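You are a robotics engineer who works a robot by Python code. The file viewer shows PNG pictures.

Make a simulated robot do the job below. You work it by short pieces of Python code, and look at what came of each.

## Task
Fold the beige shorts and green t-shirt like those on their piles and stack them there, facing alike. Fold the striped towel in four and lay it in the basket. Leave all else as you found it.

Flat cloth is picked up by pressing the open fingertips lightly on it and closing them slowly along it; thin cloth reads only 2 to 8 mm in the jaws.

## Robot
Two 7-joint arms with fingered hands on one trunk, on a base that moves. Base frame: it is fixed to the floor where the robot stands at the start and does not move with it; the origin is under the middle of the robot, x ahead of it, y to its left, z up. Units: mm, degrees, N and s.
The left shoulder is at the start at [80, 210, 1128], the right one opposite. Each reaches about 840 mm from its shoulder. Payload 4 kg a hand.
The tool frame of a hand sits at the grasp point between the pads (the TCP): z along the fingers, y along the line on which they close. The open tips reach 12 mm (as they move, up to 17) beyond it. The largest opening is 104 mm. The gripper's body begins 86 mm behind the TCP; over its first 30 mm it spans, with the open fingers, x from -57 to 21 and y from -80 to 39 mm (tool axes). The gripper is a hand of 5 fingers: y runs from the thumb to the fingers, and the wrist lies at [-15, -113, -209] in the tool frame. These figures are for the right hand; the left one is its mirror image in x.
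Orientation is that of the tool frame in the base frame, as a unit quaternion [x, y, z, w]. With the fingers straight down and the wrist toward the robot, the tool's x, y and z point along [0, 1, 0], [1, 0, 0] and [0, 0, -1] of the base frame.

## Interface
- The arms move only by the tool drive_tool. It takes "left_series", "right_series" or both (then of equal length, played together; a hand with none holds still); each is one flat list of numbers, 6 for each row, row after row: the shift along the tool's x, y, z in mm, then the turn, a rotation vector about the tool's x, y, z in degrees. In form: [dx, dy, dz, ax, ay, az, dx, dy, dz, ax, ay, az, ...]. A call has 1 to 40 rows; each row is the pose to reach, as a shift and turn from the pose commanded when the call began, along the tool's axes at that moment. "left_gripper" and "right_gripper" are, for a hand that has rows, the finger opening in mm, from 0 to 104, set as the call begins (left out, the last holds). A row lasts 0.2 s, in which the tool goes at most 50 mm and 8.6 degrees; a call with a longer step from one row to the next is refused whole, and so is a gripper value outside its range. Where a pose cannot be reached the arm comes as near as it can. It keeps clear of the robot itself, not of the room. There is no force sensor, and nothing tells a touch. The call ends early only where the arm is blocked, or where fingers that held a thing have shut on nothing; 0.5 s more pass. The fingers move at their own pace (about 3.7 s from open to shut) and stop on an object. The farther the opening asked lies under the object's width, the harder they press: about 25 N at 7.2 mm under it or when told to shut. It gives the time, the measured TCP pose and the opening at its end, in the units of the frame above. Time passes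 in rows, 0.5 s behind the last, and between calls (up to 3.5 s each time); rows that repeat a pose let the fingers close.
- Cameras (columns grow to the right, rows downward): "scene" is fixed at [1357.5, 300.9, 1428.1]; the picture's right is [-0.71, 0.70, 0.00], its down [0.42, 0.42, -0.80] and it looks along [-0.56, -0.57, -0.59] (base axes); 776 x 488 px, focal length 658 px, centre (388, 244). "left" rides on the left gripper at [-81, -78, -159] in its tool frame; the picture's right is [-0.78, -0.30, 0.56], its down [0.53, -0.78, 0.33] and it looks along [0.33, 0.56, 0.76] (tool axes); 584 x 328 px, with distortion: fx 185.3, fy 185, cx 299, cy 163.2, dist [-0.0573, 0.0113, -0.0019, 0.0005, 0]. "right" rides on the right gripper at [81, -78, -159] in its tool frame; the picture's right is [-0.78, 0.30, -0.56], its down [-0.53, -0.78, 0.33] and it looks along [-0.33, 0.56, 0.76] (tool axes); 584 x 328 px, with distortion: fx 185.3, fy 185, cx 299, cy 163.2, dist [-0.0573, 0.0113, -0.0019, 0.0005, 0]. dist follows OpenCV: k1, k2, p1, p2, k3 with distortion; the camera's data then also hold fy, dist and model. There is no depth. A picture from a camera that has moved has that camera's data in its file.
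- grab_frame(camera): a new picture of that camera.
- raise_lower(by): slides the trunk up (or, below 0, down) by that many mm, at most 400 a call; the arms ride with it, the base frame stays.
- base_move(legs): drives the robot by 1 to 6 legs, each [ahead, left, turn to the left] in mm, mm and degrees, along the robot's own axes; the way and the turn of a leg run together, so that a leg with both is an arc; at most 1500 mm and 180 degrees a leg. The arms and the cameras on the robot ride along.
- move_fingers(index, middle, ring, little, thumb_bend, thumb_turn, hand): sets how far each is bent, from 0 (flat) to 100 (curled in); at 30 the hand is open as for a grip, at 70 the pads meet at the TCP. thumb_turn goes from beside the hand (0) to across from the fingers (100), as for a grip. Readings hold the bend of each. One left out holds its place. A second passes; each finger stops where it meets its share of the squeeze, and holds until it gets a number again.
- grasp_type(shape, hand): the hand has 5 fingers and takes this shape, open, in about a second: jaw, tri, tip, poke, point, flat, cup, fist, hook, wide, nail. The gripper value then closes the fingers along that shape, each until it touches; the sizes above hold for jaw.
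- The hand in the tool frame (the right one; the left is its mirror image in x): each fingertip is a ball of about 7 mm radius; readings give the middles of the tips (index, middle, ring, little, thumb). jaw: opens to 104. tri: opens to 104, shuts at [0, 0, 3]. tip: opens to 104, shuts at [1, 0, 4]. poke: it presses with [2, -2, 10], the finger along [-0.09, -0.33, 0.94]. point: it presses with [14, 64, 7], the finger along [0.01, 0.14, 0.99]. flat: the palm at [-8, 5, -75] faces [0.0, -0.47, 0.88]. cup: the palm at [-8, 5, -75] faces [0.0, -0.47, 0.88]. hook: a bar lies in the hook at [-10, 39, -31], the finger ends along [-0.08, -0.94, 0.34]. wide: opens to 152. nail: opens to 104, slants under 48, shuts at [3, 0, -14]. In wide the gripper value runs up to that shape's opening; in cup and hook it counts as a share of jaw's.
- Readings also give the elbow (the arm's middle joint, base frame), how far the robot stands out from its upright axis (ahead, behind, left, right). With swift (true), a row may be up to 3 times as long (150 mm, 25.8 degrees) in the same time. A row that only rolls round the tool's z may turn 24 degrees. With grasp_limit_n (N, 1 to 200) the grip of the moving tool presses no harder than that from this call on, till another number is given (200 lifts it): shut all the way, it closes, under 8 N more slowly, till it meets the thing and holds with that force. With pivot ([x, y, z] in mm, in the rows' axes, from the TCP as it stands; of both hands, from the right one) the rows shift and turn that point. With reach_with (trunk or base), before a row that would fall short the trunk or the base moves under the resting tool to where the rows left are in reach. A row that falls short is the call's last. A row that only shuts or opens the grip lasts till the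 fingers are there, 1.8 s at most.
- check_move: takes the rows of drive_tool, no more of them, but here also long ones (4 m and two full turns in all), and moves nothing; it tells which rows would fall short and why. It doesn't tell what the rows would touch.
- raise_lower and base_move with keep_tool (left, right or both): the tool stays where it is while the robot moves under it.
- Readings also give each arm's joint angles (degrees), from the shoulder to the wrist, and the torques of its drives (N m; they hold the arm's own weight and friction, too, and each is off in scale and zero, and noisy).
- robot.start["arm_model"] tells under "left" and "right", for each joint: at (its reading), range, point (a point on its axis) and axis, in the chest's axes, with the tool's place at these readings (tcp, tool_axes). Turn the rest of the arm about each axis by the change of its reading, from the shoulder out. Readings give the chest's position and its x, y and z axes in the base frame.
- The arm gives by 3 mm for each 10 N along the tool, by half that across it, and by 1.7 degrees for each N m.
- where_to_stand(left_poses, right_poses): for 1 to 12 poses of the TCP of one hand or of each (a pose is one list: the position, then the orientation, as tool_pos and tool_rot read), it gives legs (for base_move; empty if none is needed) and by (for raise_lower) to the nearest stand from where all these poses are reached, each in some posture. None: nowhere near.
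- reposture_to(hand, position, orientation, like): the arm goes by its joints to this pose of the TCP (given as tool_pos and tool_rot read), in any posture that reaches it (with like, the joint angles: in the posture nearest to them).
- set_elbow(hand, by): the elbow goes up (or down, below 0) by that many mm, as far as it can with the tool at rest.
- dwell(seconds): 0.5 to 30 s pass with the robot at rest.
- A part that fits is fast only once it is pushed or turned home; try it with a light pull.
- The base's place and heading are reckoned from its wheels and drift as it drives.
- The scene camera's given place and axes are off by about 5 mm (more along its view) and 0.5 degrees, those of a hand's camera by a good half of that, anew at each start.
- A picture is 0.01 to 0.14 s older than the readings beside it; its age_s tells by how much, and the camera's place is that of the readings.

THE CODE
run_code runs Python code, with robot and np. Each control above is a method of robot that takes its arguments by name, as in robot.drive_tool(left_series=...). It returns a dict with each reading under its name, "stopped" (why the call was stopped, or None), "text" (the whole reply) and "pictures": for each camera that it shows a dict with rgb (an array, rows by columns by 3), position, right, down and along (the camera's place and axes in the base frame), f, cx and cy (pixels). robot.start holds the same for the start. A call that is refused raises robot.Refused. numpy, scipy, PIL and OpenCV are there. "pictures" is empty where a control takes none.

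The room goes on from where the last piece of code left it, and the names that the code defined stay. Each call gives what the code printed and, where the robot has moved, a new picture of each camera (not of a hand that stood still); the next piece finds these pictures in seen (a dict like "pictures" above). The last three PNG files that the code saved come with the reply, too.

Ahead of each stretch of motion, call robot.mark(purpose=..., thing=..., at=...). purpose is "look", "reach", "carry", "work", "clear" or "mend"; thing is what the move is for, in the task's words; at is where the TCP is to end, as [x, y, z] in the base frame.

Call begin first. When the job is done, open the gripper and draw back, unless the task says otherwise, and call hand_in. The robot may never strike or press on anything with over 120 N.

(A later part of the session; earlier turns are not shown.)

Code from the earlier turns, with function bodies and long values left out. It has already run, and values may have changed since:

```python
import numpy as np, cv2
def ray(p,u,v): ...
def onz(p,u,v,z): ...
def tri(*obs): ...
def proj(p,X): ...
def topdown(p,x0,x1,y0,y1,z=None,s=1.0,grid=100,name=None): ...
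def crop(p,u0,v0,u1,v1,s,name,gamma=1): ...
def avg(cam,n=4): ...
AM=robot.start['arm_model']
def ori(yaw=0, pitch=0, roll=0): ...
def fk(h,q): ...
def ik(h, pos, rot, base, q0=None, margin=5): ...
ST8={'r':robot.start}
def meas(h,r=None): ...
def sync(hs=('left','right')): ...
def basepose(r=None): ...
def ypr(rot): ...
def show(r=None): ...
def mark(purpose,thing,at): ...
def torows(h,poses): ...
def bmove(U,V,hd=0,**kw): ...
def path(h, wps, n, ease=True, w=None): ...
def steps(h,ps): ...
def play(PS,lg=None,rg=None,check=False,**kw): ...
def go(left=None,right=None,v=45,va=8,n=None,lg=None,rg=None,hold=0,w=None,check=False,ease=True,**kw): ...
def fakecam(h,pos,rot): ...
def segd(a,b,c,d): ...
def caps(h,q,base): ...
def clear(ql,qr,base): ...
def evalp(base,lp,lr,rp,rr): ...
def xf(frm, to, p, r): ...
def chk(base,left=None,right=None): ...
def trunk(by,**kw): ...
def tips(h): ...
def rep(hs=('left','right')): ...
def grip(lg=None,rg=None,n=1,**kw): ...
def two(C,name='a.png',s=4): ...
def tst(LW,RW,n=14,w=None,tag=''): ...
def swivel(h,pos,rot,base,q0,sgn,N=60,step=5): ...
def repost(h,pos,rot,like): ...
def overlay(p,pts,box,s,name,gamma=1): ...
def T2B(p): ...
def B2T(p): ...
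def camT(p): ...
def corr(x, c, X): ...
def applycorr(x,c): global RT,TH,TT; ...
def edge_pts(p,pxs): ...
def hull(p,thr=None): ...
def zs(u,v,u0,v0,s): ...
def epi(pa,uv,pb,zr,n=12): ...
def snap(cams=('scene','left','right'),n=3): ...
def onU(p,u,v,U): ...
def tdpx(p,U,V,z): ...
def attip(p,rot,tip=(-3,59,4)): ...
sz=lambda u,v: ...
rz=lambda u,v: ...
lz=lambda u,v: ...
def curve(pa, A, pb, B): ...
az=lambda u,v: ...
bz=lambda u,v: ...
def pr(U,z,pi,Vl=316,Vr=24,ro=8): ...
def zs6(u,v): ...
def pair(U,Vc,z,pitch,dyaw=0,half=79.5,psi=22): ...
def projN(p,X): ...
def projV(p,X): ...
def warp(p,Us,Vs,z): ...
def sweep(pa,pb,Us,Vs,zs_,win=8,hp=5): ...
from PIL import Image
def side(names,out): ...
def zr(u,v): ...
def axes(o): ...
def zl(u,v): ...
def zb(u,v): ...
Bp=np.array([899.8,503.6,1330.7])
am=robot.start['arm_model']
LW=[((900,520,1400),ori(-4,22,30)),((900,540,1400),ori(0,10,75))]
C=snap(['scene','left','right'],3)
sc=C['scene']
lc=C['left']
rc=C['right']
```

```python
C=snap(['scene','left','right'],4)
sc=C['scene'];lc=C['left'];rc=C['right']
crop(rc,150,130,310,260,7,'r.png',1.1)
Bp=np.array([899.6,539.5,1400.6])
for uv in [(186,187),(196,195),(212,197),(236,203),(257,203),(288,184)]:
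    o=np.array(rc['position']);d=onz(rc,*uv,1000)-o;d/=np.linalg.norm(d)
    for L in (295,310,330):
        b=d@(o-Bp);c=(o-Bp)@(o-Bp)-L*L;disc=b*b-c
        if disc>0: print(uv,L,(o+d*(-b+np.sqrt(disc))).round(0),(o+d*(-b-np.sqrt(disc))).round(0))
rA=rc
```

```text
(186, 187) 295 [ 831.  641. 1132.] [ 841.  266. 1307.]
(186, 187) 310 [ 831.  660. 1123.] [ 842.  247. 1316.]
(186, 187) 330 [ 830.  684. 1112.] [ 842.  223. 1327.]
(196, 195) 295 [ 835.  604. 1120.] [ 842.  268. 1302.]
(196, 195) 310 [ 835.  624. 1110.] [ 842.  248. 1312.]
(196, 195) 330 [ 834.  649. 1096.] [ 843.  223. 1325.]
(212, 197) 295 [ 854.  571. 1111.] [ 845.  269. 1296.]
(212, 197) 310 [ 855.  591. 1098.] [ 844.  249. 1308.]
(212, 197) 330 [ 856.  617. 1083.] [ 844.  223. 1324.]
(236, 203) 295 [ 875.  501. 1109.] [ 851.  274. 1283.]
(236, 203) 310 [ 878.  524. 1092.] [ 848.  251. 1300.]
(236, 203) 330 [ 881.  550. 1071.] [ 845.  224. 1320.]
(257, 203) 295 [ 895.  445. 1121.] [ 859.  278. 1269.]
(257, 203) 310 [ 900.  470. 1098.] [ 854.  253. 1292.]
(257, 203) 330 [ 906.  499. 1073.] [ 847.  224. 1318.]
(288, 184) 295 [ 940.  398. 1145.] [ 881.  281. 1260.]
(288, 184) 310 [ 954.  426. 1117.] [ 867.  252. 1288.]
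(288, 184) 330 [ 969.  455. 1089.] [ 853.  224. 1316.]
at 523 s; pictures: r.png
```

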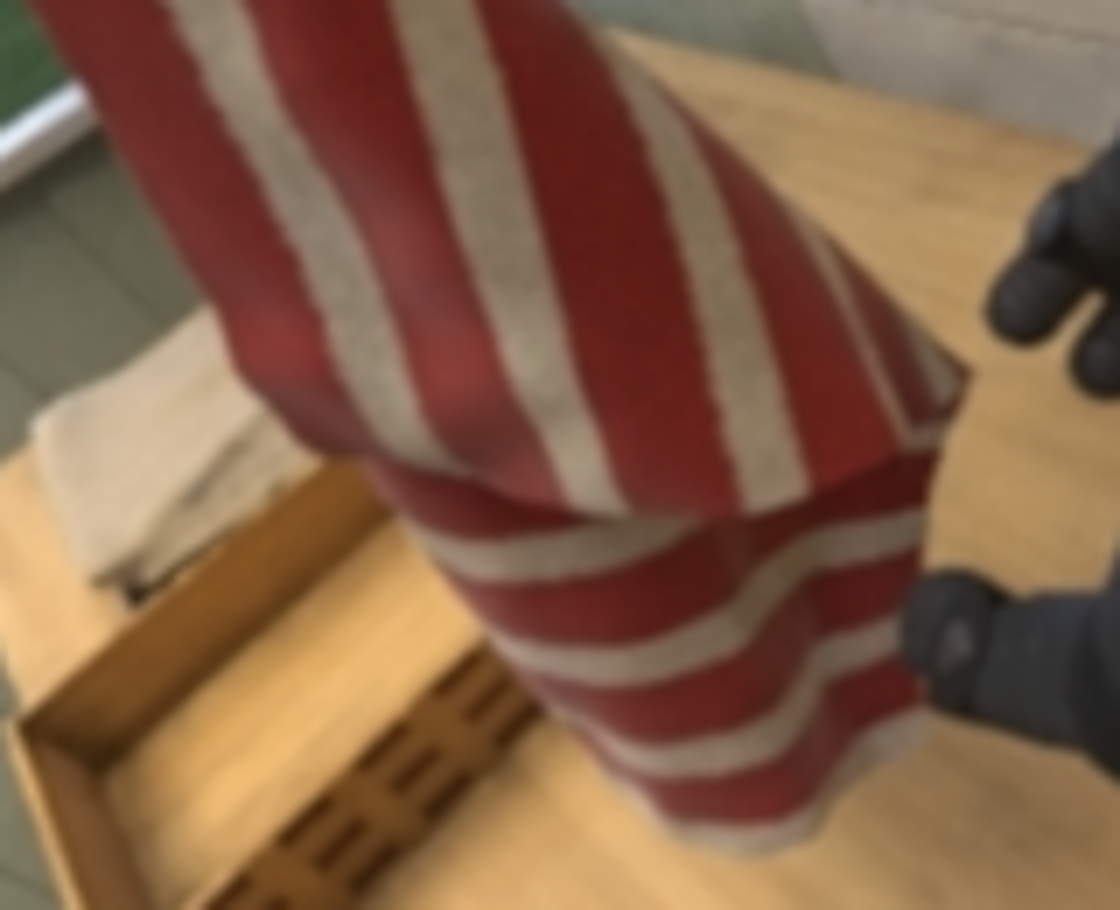

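```python
for (V,yaw,pitch,roll) in [(560,20,-10,90),(560,35,-10,90),(580,45,0,90),(560,20,-30,90),(560,35,-25,90),(600,50,-15,95),(560,30,0,105)]:
    oR=ori(-65,0,65);Gr=np.array([840,V-42,1125.])
    print(V,yaw,pitch,roll,end=' ')
    tst([((900,(V+540)/2,1398),ori(yaw/2,(pitch+10)/2,(roll+75)/2)),((900,V,1395),ori(yaw,pitch,roll)),((900,V,1395),ori(yaw,pitch,roll)),((900,V,1395),ori(yaw,pitch,roll))],
        [((850,330,1160),ori(0,5,60)),((790,380,1150),ori(-30,2,62)),(Gr-70*oR.as_matrix()[:,2],oR),(Gr,oR)],24)
```

```text
560 20 -10 90  every row is in reach
560 35 -10 90  right hand would fall short: row 15 (row 15: the arm would meet the other arm; short by 18.0 mm and 5.0 degrees; the last pose is in reach with the trunk moved by -500.0 
580 45 0 90  right hand would fall short: row 16 (row 16: the arm would meet the other arm; short by 21.0 mm and 5.0 degrees; the last pose is in reach with the trunk moved by -500.0 
560 20 -30 90  every row is in reach
560 35 -25 90  every row is in reach
600 50 -15 95  every row is in reach
560 30 0 105  right hand would fall short: row 16, 17, 18, 19, 20 (row 16: the arm would meet the other arm; short by 16.0 mm and 4.0 degrees; the last pose is in reach with the trunk
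at 523 s; pictures: scene
```

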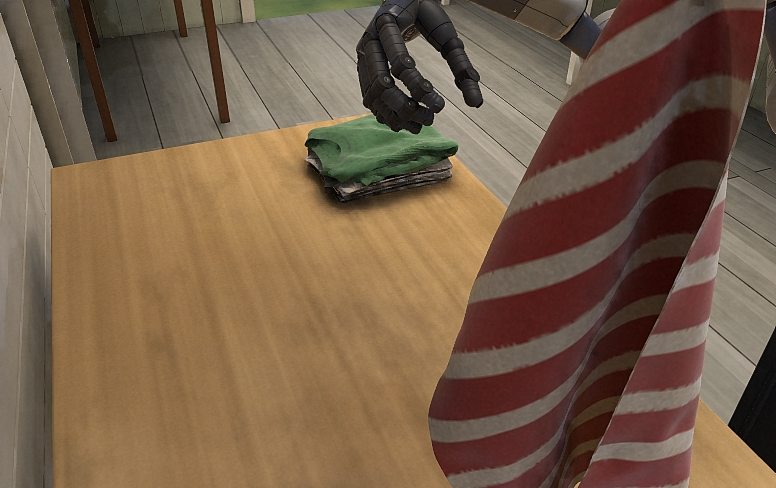

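```python
show()
```

```text
t 521.5 stopped None base [3.9620e+02 4.2110e+02 5.0000e-01 1.4182e+03]
  left [ 899.6  539.5 1400.6] [ 0.   9.8 74.8] open 0.0 elbow [ 613.  449. 1219.] q [-52, 52, 11, 86, -96, -92, -30] d [-0.4 -0.5  0.6]
  right [ 904.3  323.5 1195.1] [20.   8.1 57.8] open 35.3 elbow [ 587.  171. 1140.] q [18, 26, -4, 88, 70, -89, -2] d [ 0.3 -1.3  0.4]
at 523 s; pictures: none, as the robot has not moved
```

```python
C=snap()
crop(C['scene'],0,0,776,488,1.6,'s.png');crop(C['left'],0,0,584,328,2,'l.png');crop(C['right'],0,0,584,328,2,'r.png')
```

```text
at 523 s; pictures: s.png, l.png, r.png
```

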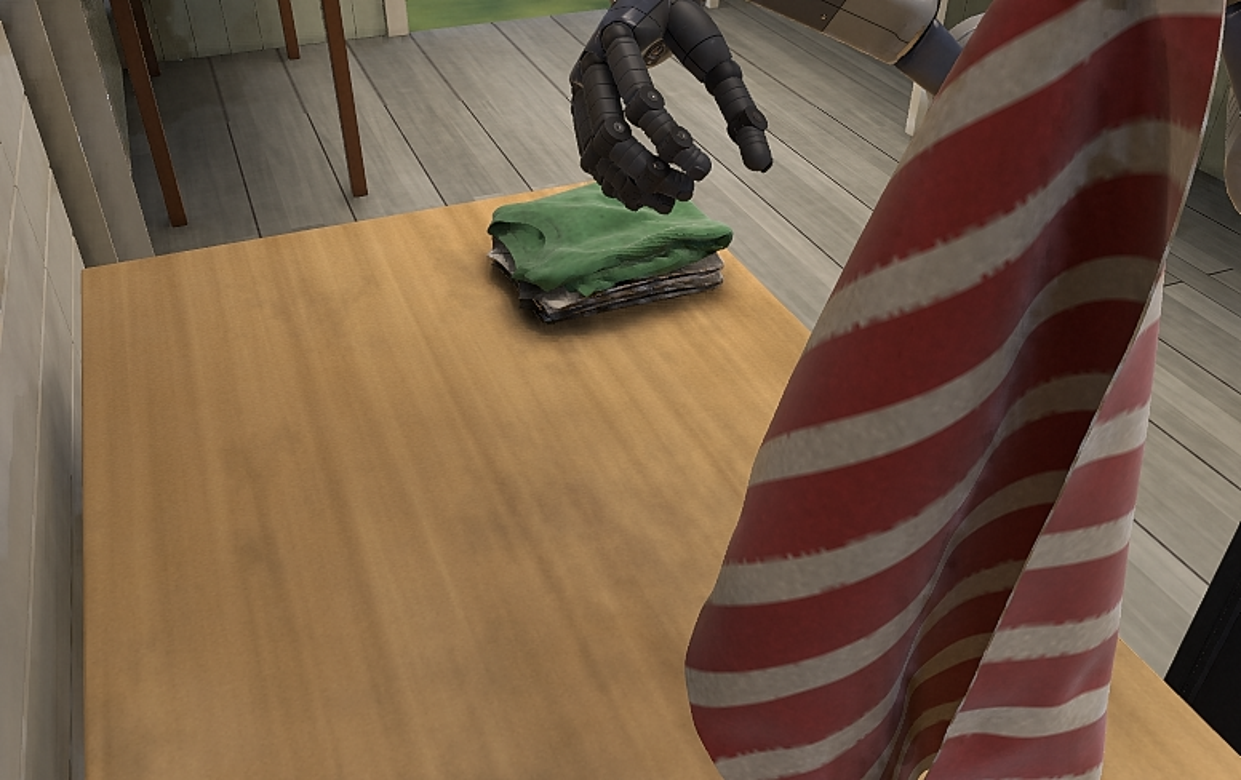

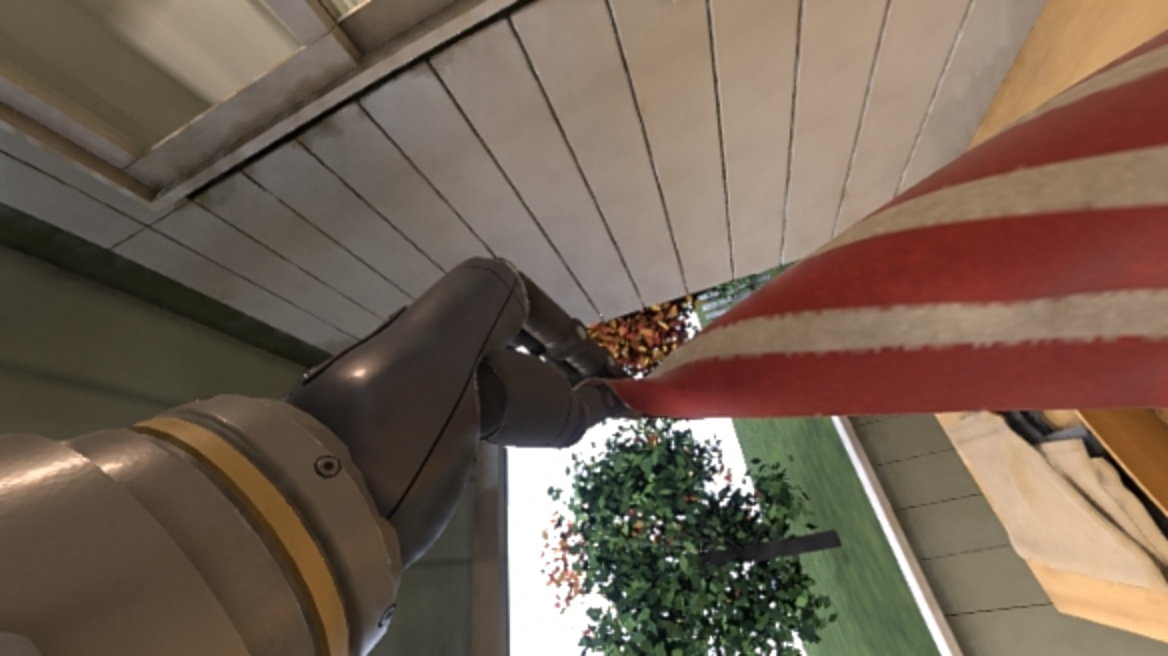

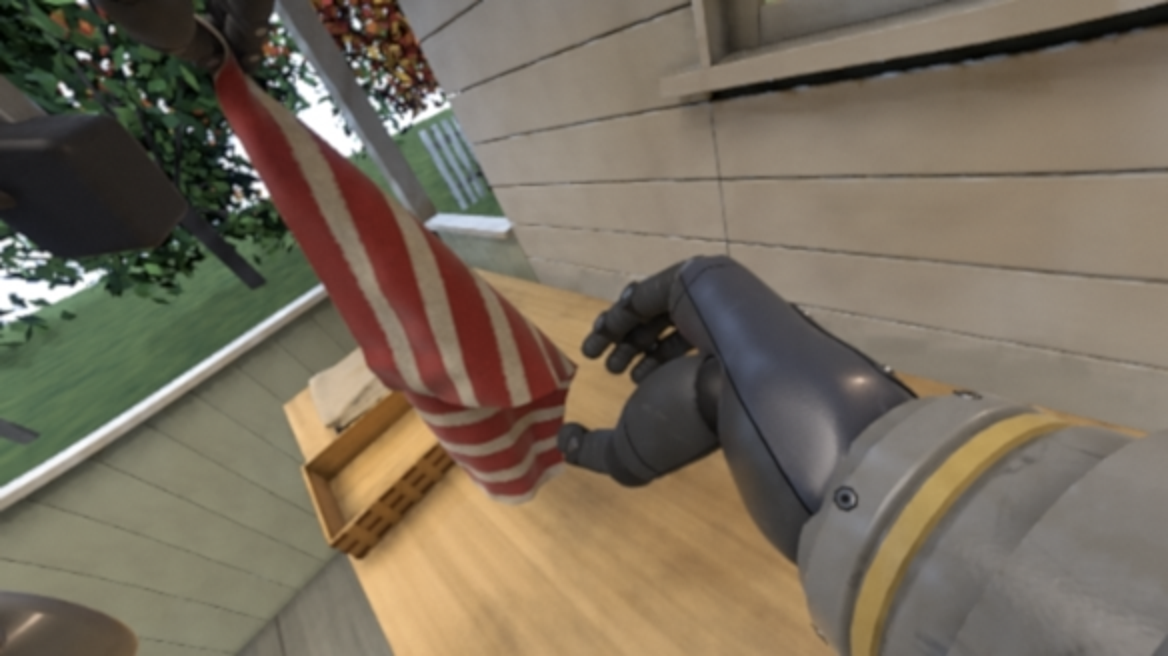

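```python
LW=[((900,600,1392),ori(50,-15,95))]
RW=[((850,330,1160),ori(0,5,60)),((780,400,1150),ori(-32,2,62))]
if tst(LW,RW,16):
    mark('reach','second corner of the striped towel',(780,400,1150))
    go(left=LW,right=RW,n=16,hold=2,rg=44);show()
    C=snap()
    crop(C['scene'],0,0,776,488,1.6,'s.png');crop(C['left'],0,0,584,328,2,'l.png');crop(C['right'],0,0,584,328,2,'r.png')
```

```text
every row is in reach
t 527.1 stopped None base [3.9620e+02 4.2110e+02 5.0000e-01 1.4191e+03]
  left [ 899.2  600.3 1392.3] [ 50.1 -14.9  94.9] open 0.0 elbow [ 693.  424. 1373.] q [-40, 83, 63, 32, -151, -115, -20] d [-0.8  0.3  0.3]
  right [ 780.6  399.7 1150.8] [-31.9   1.9  62.3] open 42.6 elbow [ 278.  287. 1209.] q [25, -43, -37, 127, 6, -25, 38] d [ 0.6 -0.3  0.8]
at 533 s; pictures: scene, right, left, s.png, l.png, r.png
```

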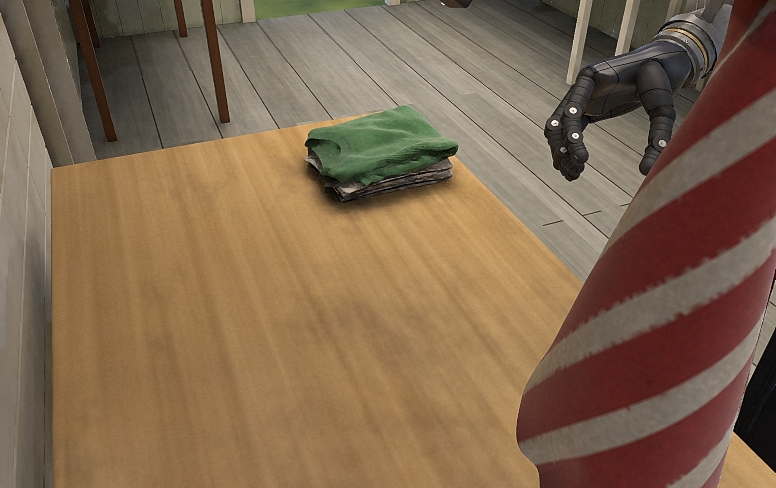

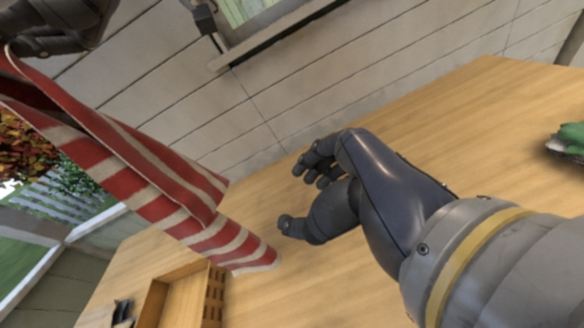

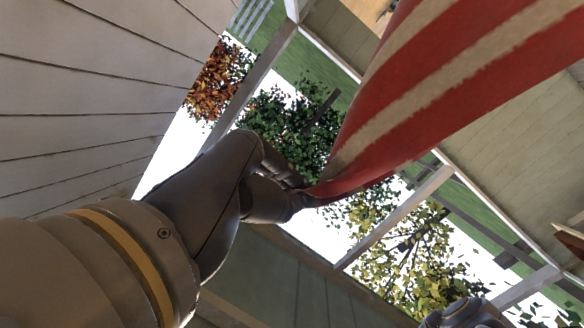

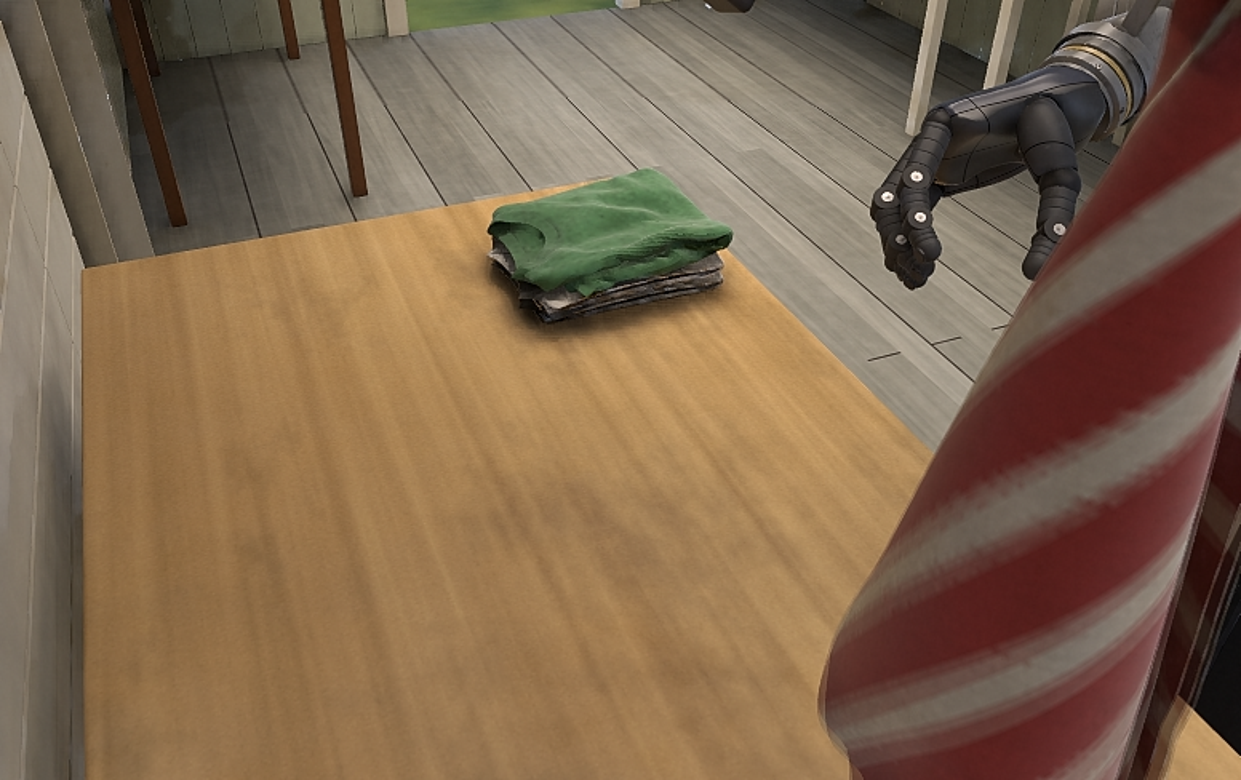

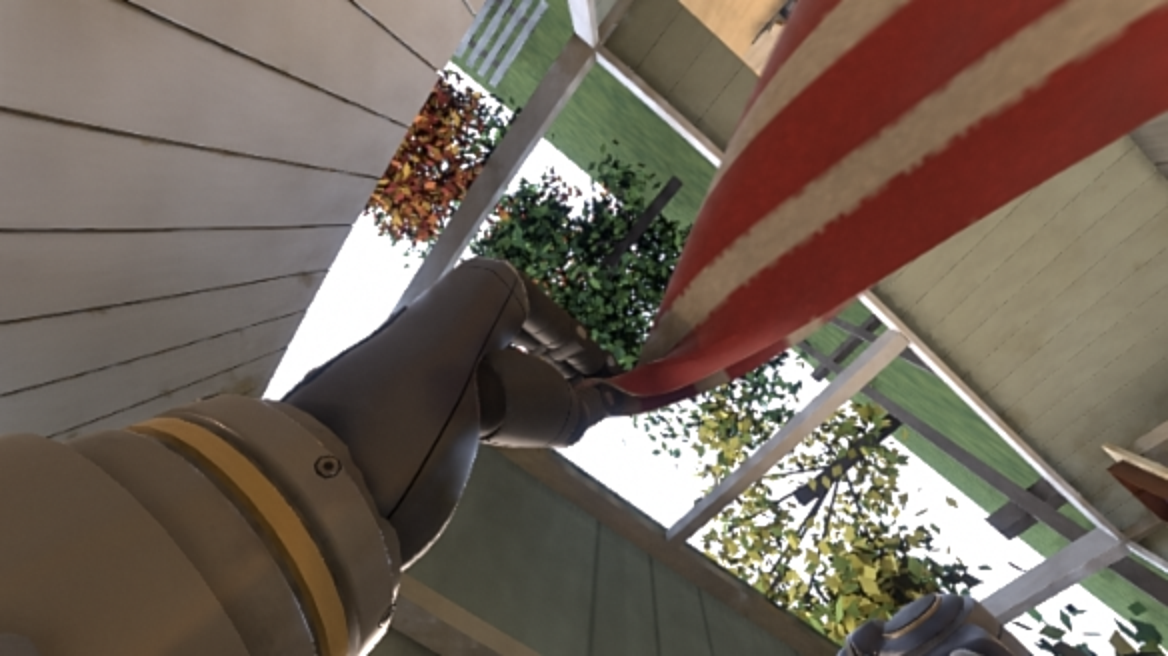

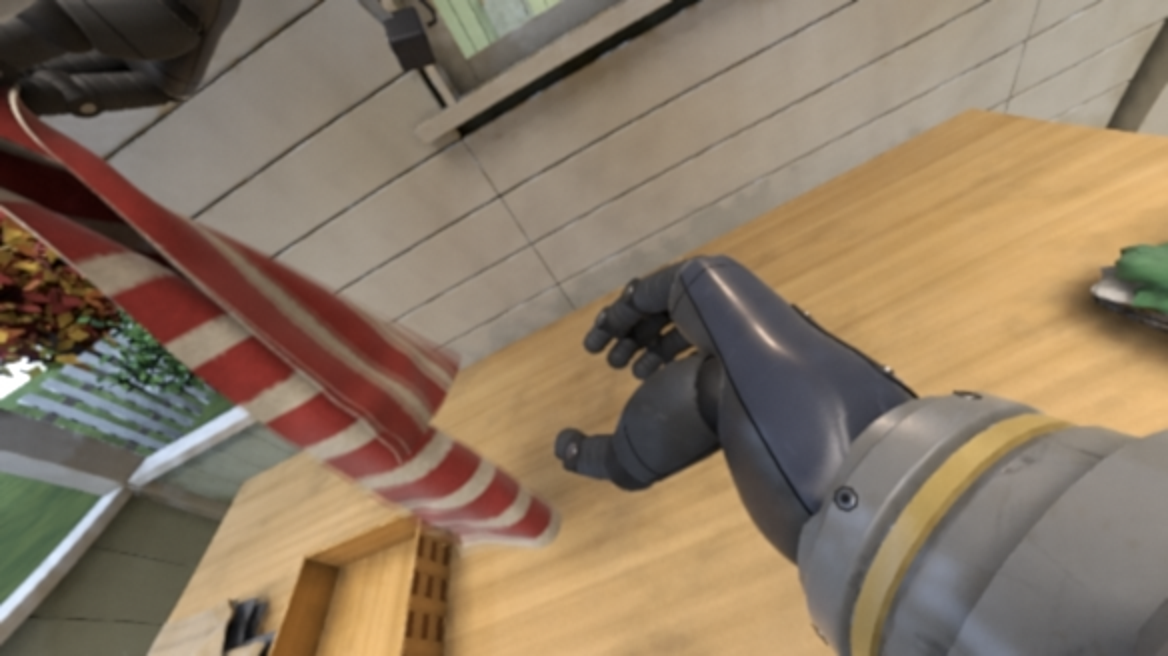

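```python
fr=[robot.grab_frame(camera='right') for _ in range(6)]
print([f['time_s'] if 'time_s' in f else None for f in fr])
ims=[f['pictures']['right']['rgb'][130:290,110:300] for f in fr]
Image.fromarray(np.vstack([np.hstack(ims[:3]),np.hstack(ims[3:])])).resize((570*3,320*3),Image.BICUBIC).save('a.png')
```

```text
[None, None, None, None, None, None]
at 534 s; pictures: a.png
```

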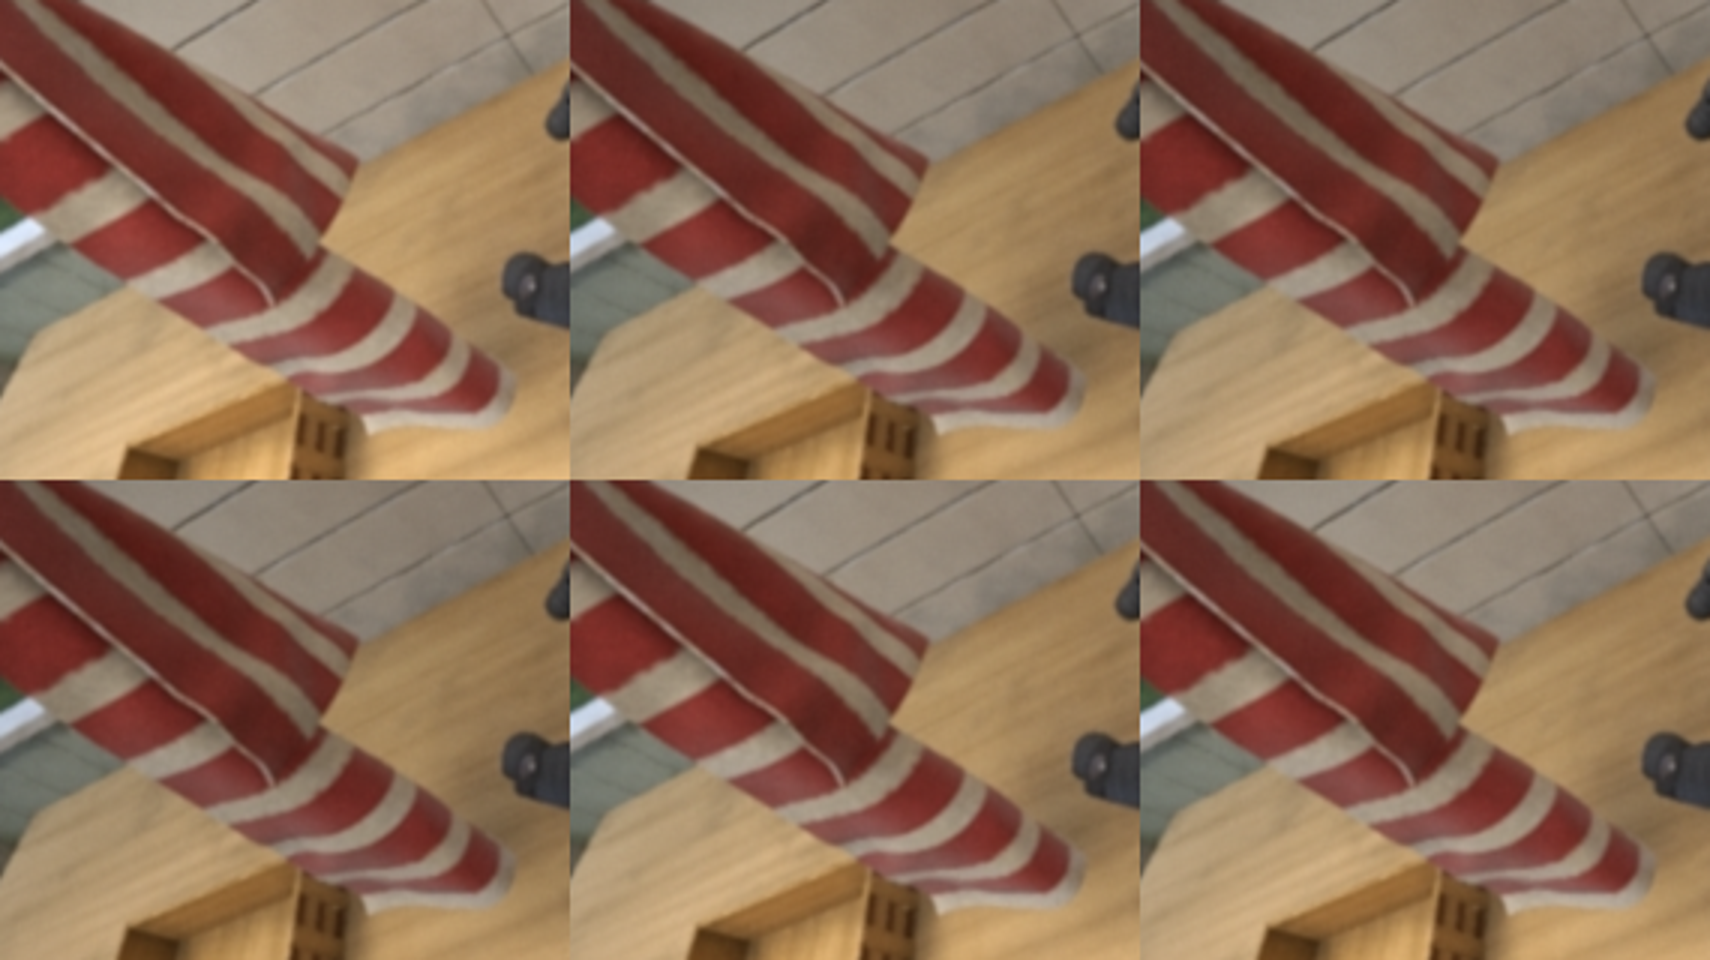

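```python
C=snap();Ca=C
crop(C['right'],0,20,320,300,4,'r.png',.8);crop(C['left'],250,0,584,260,3,'l.png');crop(C['scene'],400,0,776,488,2,'s.png')
P=meas('left')[0]
o,d=ray(C['right'],201,231);print(o.round(),d.round(2))
for t in range(250,520,25):
    x=o+d*t;print(t,x.round(),round(np.linalg.norm(x-P)))
```

```text
[ 656.  356. 1295.] [ 0.53  0.65 -0.54]
250 [ 788.  520. 1159.] 271
275 [ 801.  536. 1145.] 273
300 [ 814.  552. 1132.] 278
325 [ 828.  569. 1118.] 285
350 [ 841.  585. 1105.] 294
375 [ 854.  601. 1091.] 305
400 [ 867.  618. 1078.] 317
425 [ 880.  634. 1064.] 331
450 [ 894.  650. 1050.] 346
475 [ 907.  667. 1037.] 362
500 [ 920.  683. 1023.] 379
at 534 s; pictures: r.png, l.png, s.png
```

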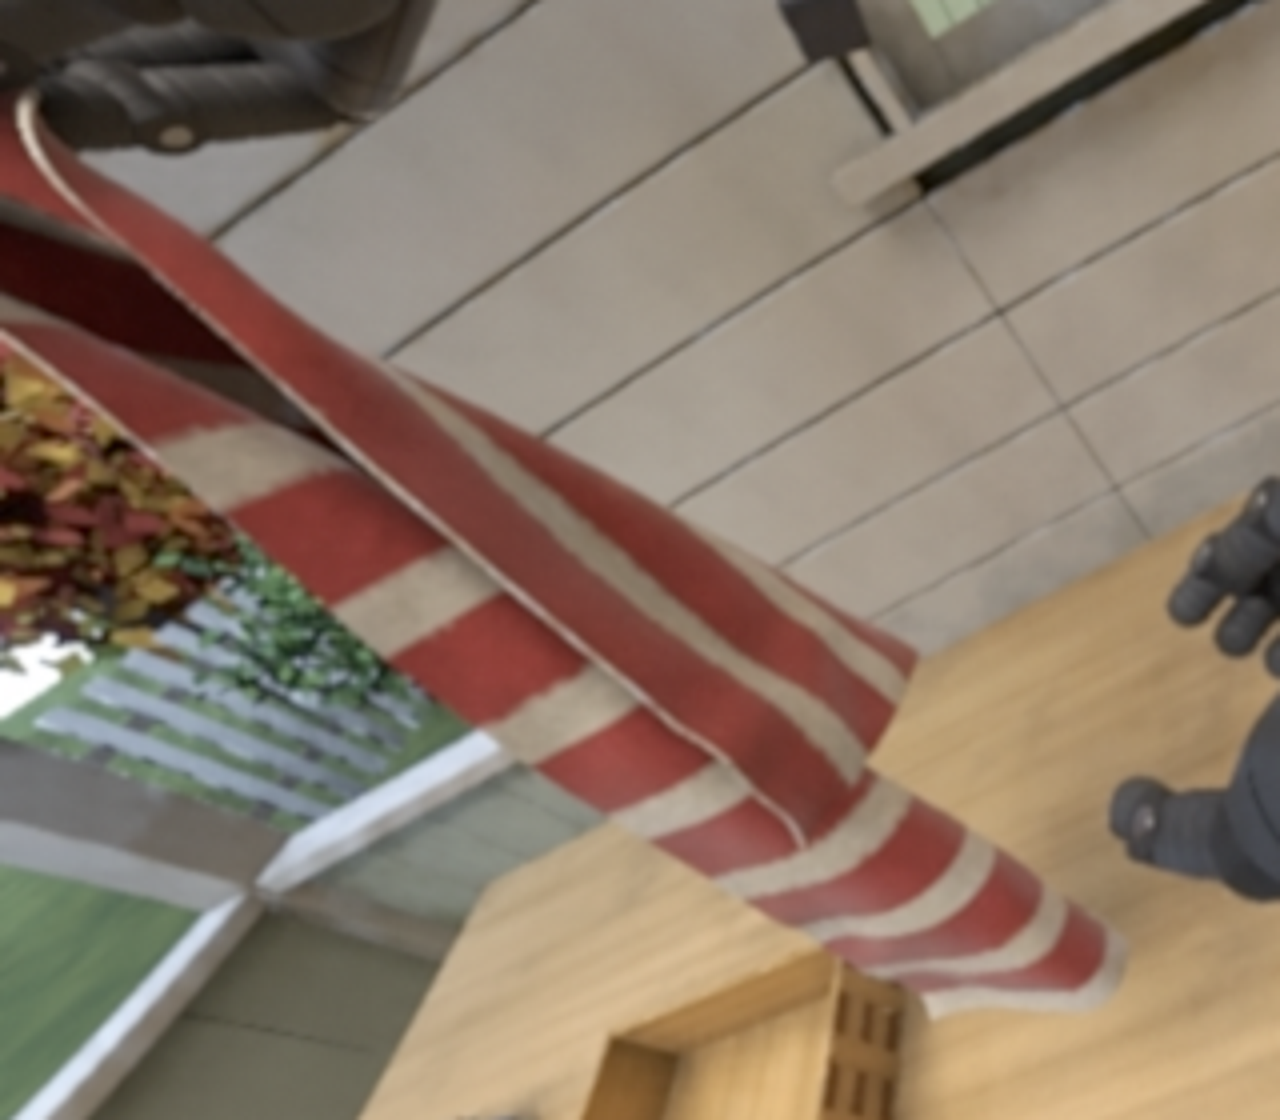

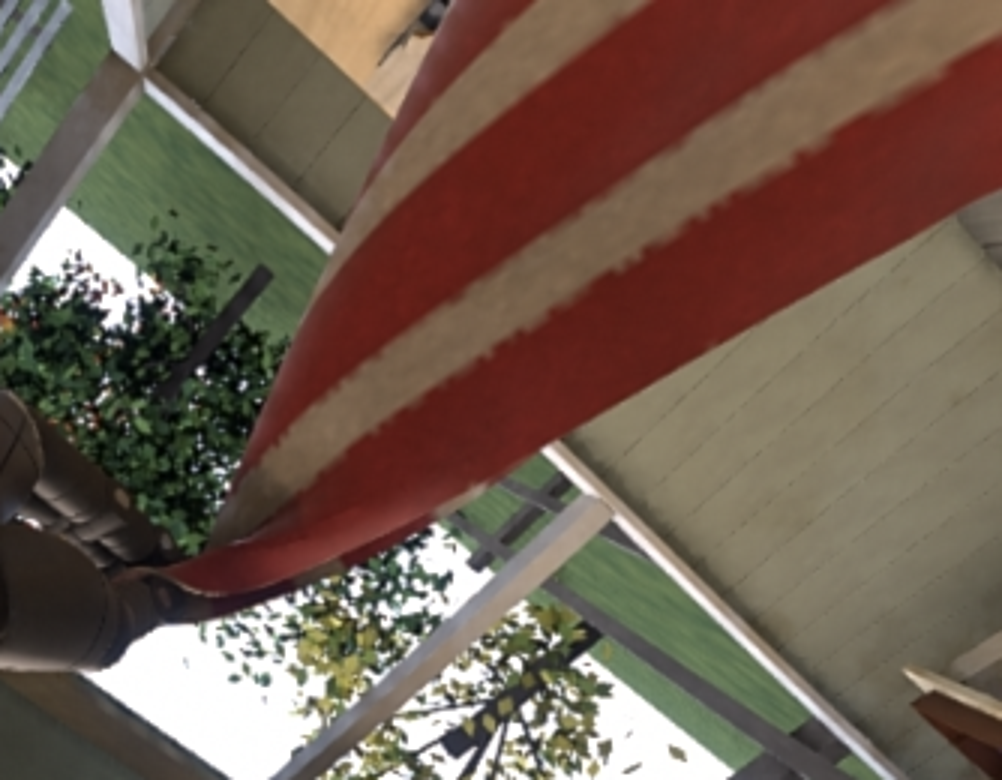

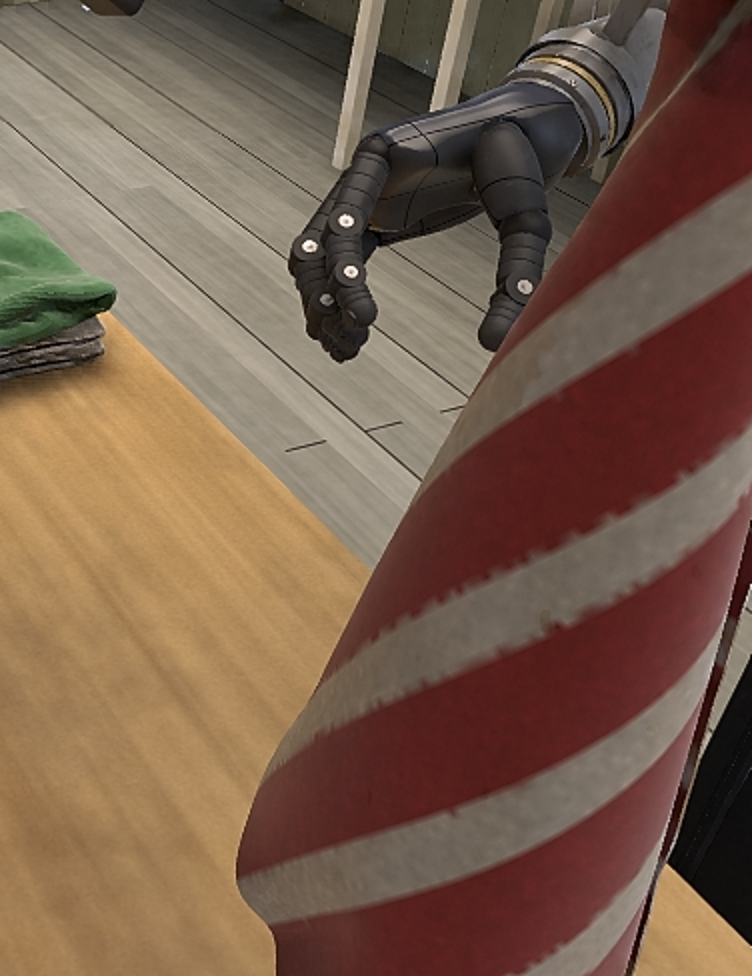

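```python
for (u,v,Rr) in[(201,231,292),(214,214,293),(224,195,302),(229,185,312)]:
    o,d=ray(C['right'],u,v)
    b=d@(o-P);c=(o-P)@(o-P)-Rr**2;t=-b+np.sqrt(b*b-c);print((u,v),(o+d*t).round())
A=np.array([838,581,1108.])
for y in(-55,-65,-75):
    q=ori(y,0,65);z=q.apply([0,0,1]);print(y,z.round(2),q.apply([1,0,0]).round(2))
    tst(None,[(A+[0,0,15]-z*85,q),(A+[0,0,15]+z*15,q)],14)
```

```text
(201, 231) [ 838.  582. 1107.]
(214, 214) [ 865.  564. 1103.]
(224, 195) [ 913.  558. 1094.]
(229, 185) [ 944.  556. 1087.]
-55 [ 0.74  0.52 -0.42] [0.35 0.24 0.91]
 every row is in reach
-65 [ 0.82  0.38 -0.42] [0.38 0.18 0.91]
 every row is in reach
-75 [ 0.88  0.23 -0.42] [0.41 0.11 0.91]
 every row is in reach
at 534 s; pictures: scene
```

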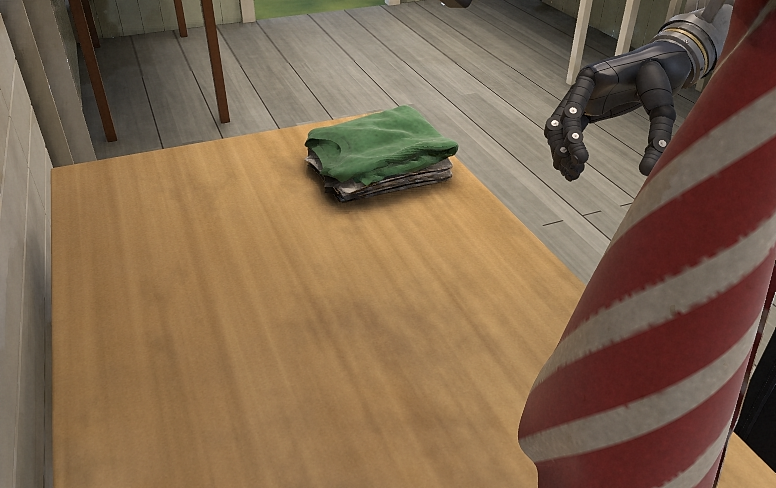

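```python
for y,ro in((-82,65),(-90,65),(-100,65),(-90,50)):
    q=ori(y,0,ro);z=q.apply([0,0,1]);print(y,z.round(2),q.apply([1,0,0]).round(2))
    tst(None,[(A+[0,0,15]-z*85,q),(A+[0,0,15]+z*15,q)],14)
    s,e,el=ik('right',A+[0,0,15]+z*15,q,basepose(),ST8['r']['right_joint angles']);print(s.round(),round(e,1),el.round())
print(AM['right']['range'])
```

```text
-82 [ 0.9   0.13 -0.42] [0.42 0.06 0.91]
 every row is in reach
[ 85. -61. -94.  46.  40.  74.  -3.] 0.0 [ 431.  469. 1273.]
-90 [ 0.91  0.   -0.42] [0.42 0.   0.91]
 right hand would fall short: row 13, 14 (row 13: joint 7 at its end (1 is at the shoulder); short by 22.0 mm and 0.0 degrees; another posture of the arm reaches the last 
[  94.  -61. -104.   33.   48.   88.    1.] 0.0 [ 470.  471. 1270.]
-100 [ 0.89 -0.16 -0.42] [ 0.42 -0.07  0.91]
 right hand would fall short: row 10, 11, 12, 13, 14 (row 10: joint 7 at its end (1 is at the shoulder); short by 4.0 mm and 8.0 degrees; another posture of the arm reache
[ 102.  -61. -124.   21.   66.  100.    6.] 10.3 [ 510.  466. 1264.]
-90 [ 0.77  0.   -0.64] [0.64 0.   0.77]
 every row is in reach
[  97.  -60. -122.   37. -106.  -92.  163.] 0.0 [ 486.  466. 1260.]
[[-107.0, 107.0], [-66.0, 124.0], [-147.0, 147.0], [2.0, 147.0], [-164.0, 164.0], [-115.0, 115.0], [-172.0, 172.0]]
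at 534 s; pictures: scene
```

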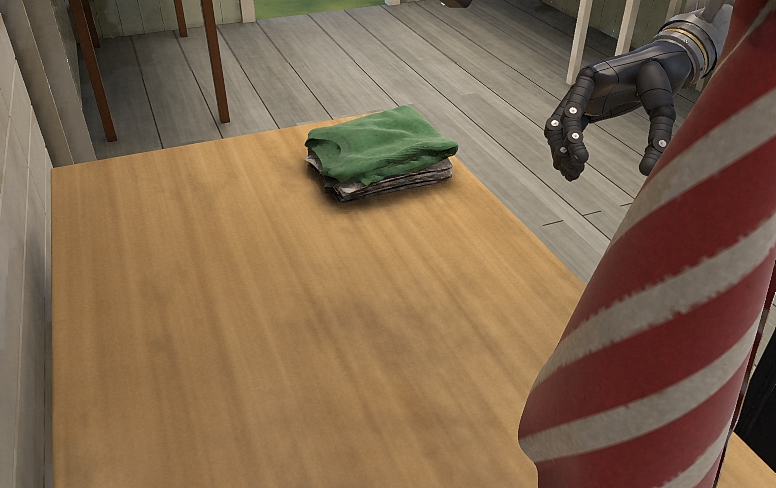

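```python
q=ori(-72,0,65);z=q.apply([0,0,1])
T=A+[0,-3,12]-z*72;print(T)
mark('reach','second corner of the striped towel',T)
go(right=[(T,q)],n=9,hold=1);show()
C=snap();Cb=C
crop(C['right'],120,40,420,300,4,'r.png',.8)
u,v=proj(C['right'],A);print(u,v)
```

```text
[ 775.93960528  557.8353554  1150.42851485]
t 539.6 stopped None base [3.961e+02 4.210e+02 5.000e-01 1.419e+03]
  left [ 899.2  600.8 1392.2] [ 50.1 -14.9  94.9] open 0.0 elbow [ 692.  424. 1372.] q [-40, 83, 63, 32, -151, -115, -20] d [-0.8  0.8  0.2]
  right [ 777.1  557.7 1151.9] [-72.1  -0.2  65.2] open 42.6 elbow [ 481.  325. 1143.] q [-87, 27, 11, 76, -77, -101, 155] d [ 1.2 -0.1  1.5]
272.9992844335479 214.32349946187512
at 540 s; pictures: scene, right, r.png
```

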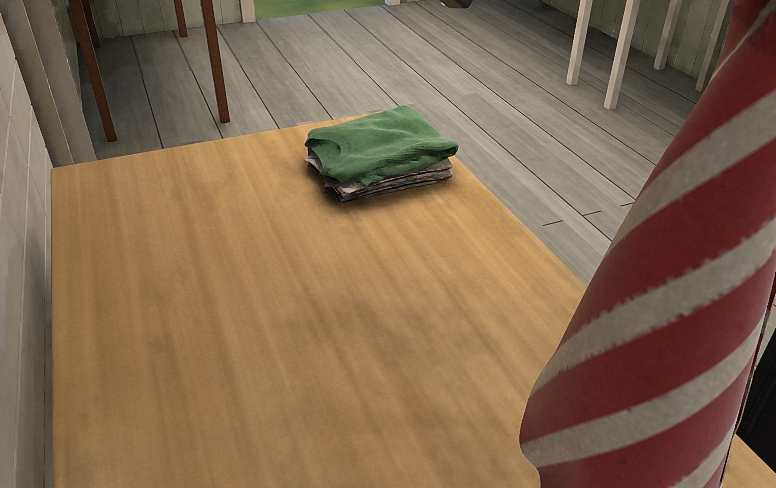

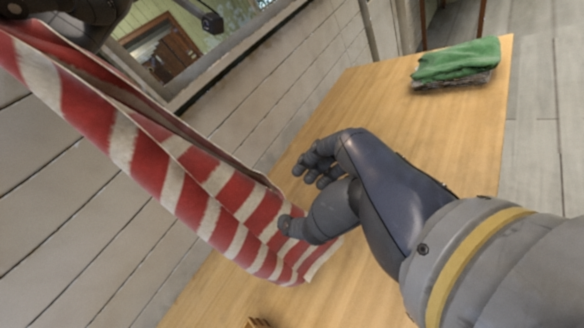

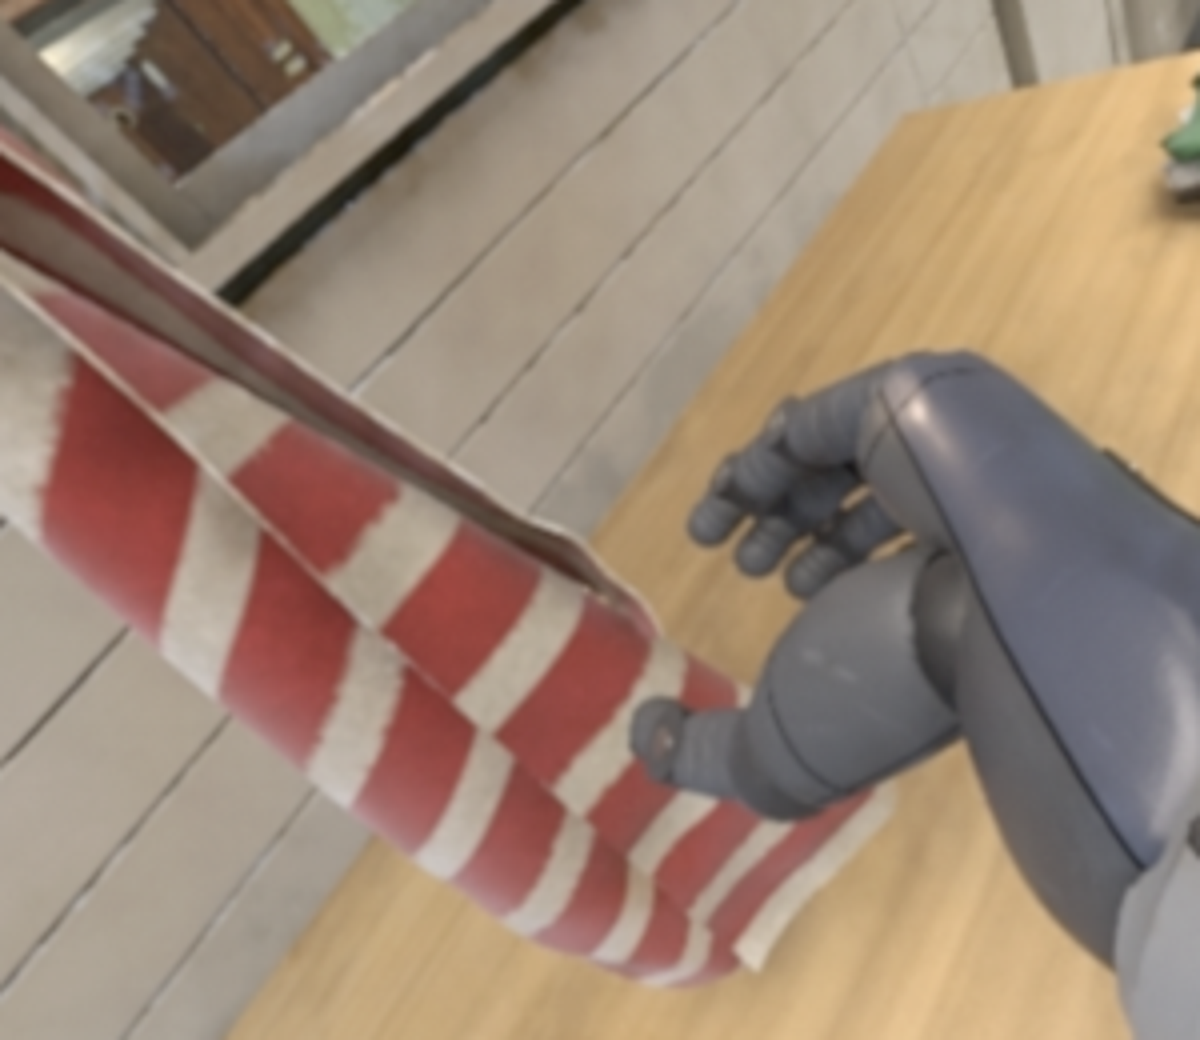

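```python
x,e=tri((Ca['right'],200.6,230.8),(Cb['right'],285,199.5));print(x.round(1),e,np.linalg.norm(x-P))
A2=x
E=curve(Ca['right'],[(200.6,230.8),(196,222),(190,217),(180,208),(170,200),(150,184),(120,160)],Cb['right'],[(285,199.5),(282,193),(272,183),(265,176),(253,170),(230,155),(200,133),(160,103),(120,74)])
p,qq=meas('right')
for e_ in E: print(qq.inv().apply(e_-p).round())
overlay(Cb['right'],[A2],(220,140,340,240),8,'a.png',.8)
overlay(Ca['right'],[A2],(150,160,270,260),8,'b.png',.8)
```

```text
[ 818.7  559.1 1125.9] [1.4401817482665844, 1.4401817482663073] 281.2879856923856
[201. 231.] [ 819.  558. 1128.] 0.1
[196 222] [ 824.  554. 1142.] 0.2
[190 217] [ 826.  554. 1154.] 0.1
[180 208] [ 830.  554. 1171.] 0.0
[170 200] [ 835.  557. 1187.] 0.3
[150 184] [ 843.  561. 1216.] 0.3
[120 160] [ 850.  564. 1256.] 0.5
[-5. 13. 46.]
[10. 18. 44.]
[21. 19. 40.]
[38. 19. 37.]
[55. 18. 36.]
[85. 17. 31.]
[124.  16.  22.]
at 540 s; pictures: a.png, b.png
```

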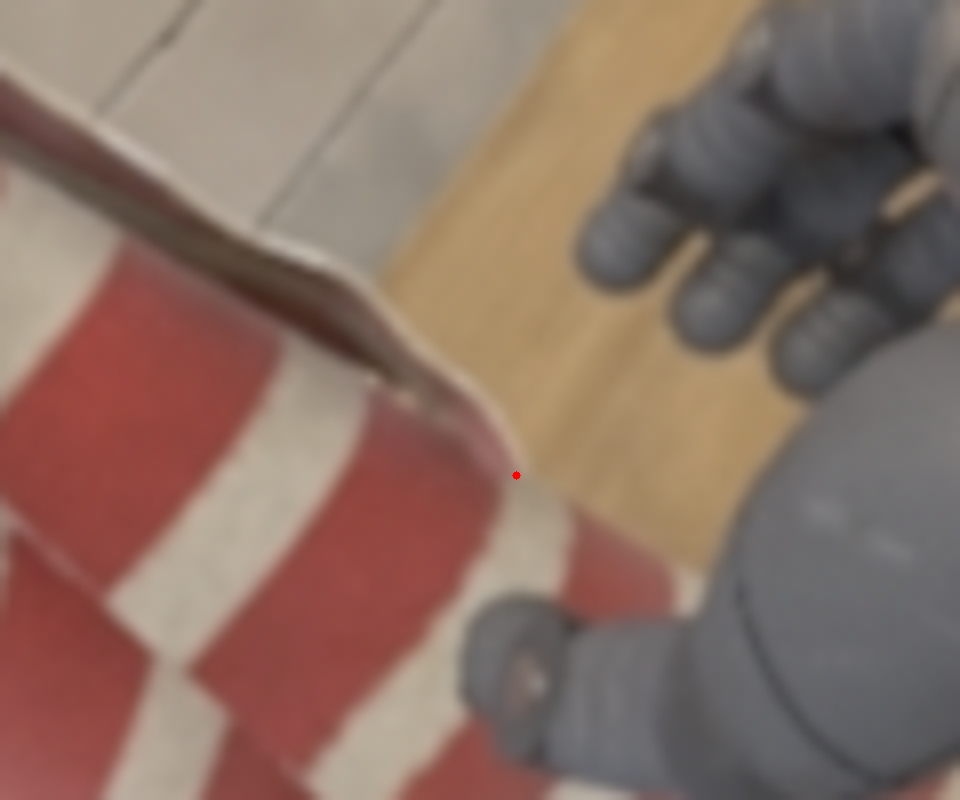

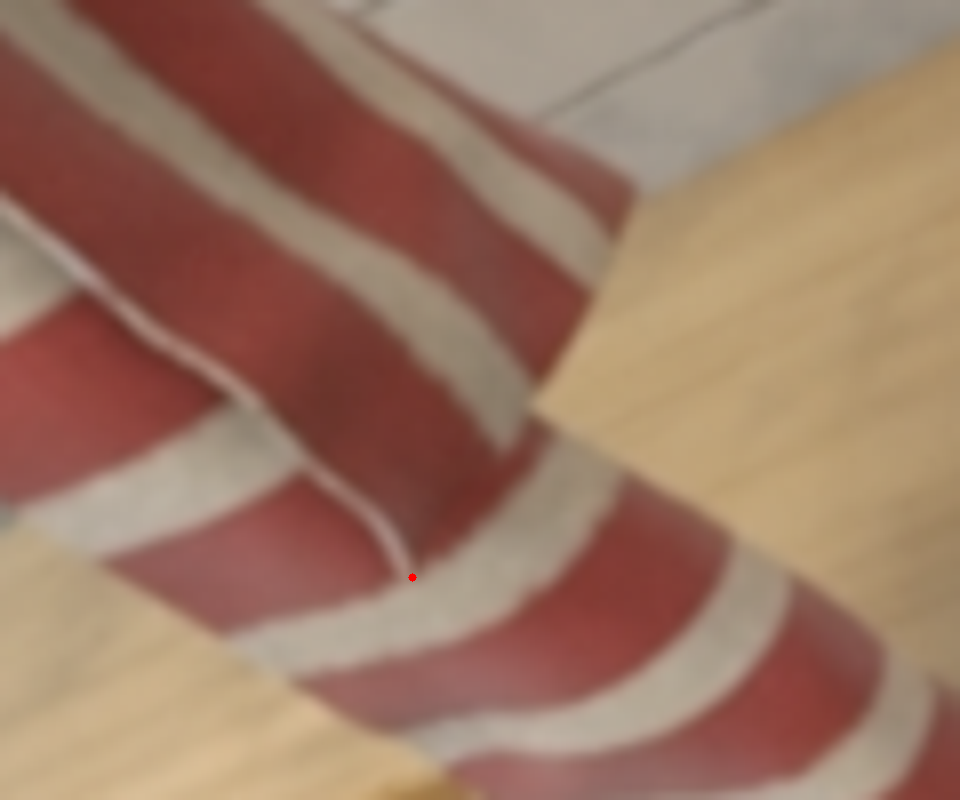

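```python
x2,e=tri((Ca['right'],213,217),(Cb['right'],270,189.4));print(x2.round(),e,qq.inv().apply(x2-p).round())
T2=p+qq.apply([11,20,59]);print(T2)
RW=[(p+qq.apply([7,14,28]),q),(T2,q)]
if tst(None,RW,5):
    mark('reach','second corner of the striped towel',T2)
    go(right=RW,n=5,hold=1,rg=36);show()
    C=snap();Cc=C
    crop(C['right'],200,110,380,260,6,'r.png',.8)
```

```text
[ 852.  554. 1119.] [6.0958615676536265, 6.095861567653382] [-0. 27. 78.]
[ 838.63625324  556.60892201 1137.09893788]
 every row is in reach
t 541.1 stopped None base [3.962e+02 4.211e+02 5.000e-01 1.419e+03]
  left [ 899.1  601.2 1392.2] [ 50.1 -14.9  94.9] open 0.0 elbow [ 692.  424. 1372.] q [-40, 83, 63, 32, -151, -115, -21] d [-0.9  1.2  0.2]
  right [ 839.2  557.1 1138.1] [-72.   -0.2  65.2] open 35.0 elbow [ 499.  335. 1147.] q [-79, 29, 12, 70, -77, -92, 156] d [0.5 0.5 1. ]
at 544 s; pictures: scene, right, r.png
```

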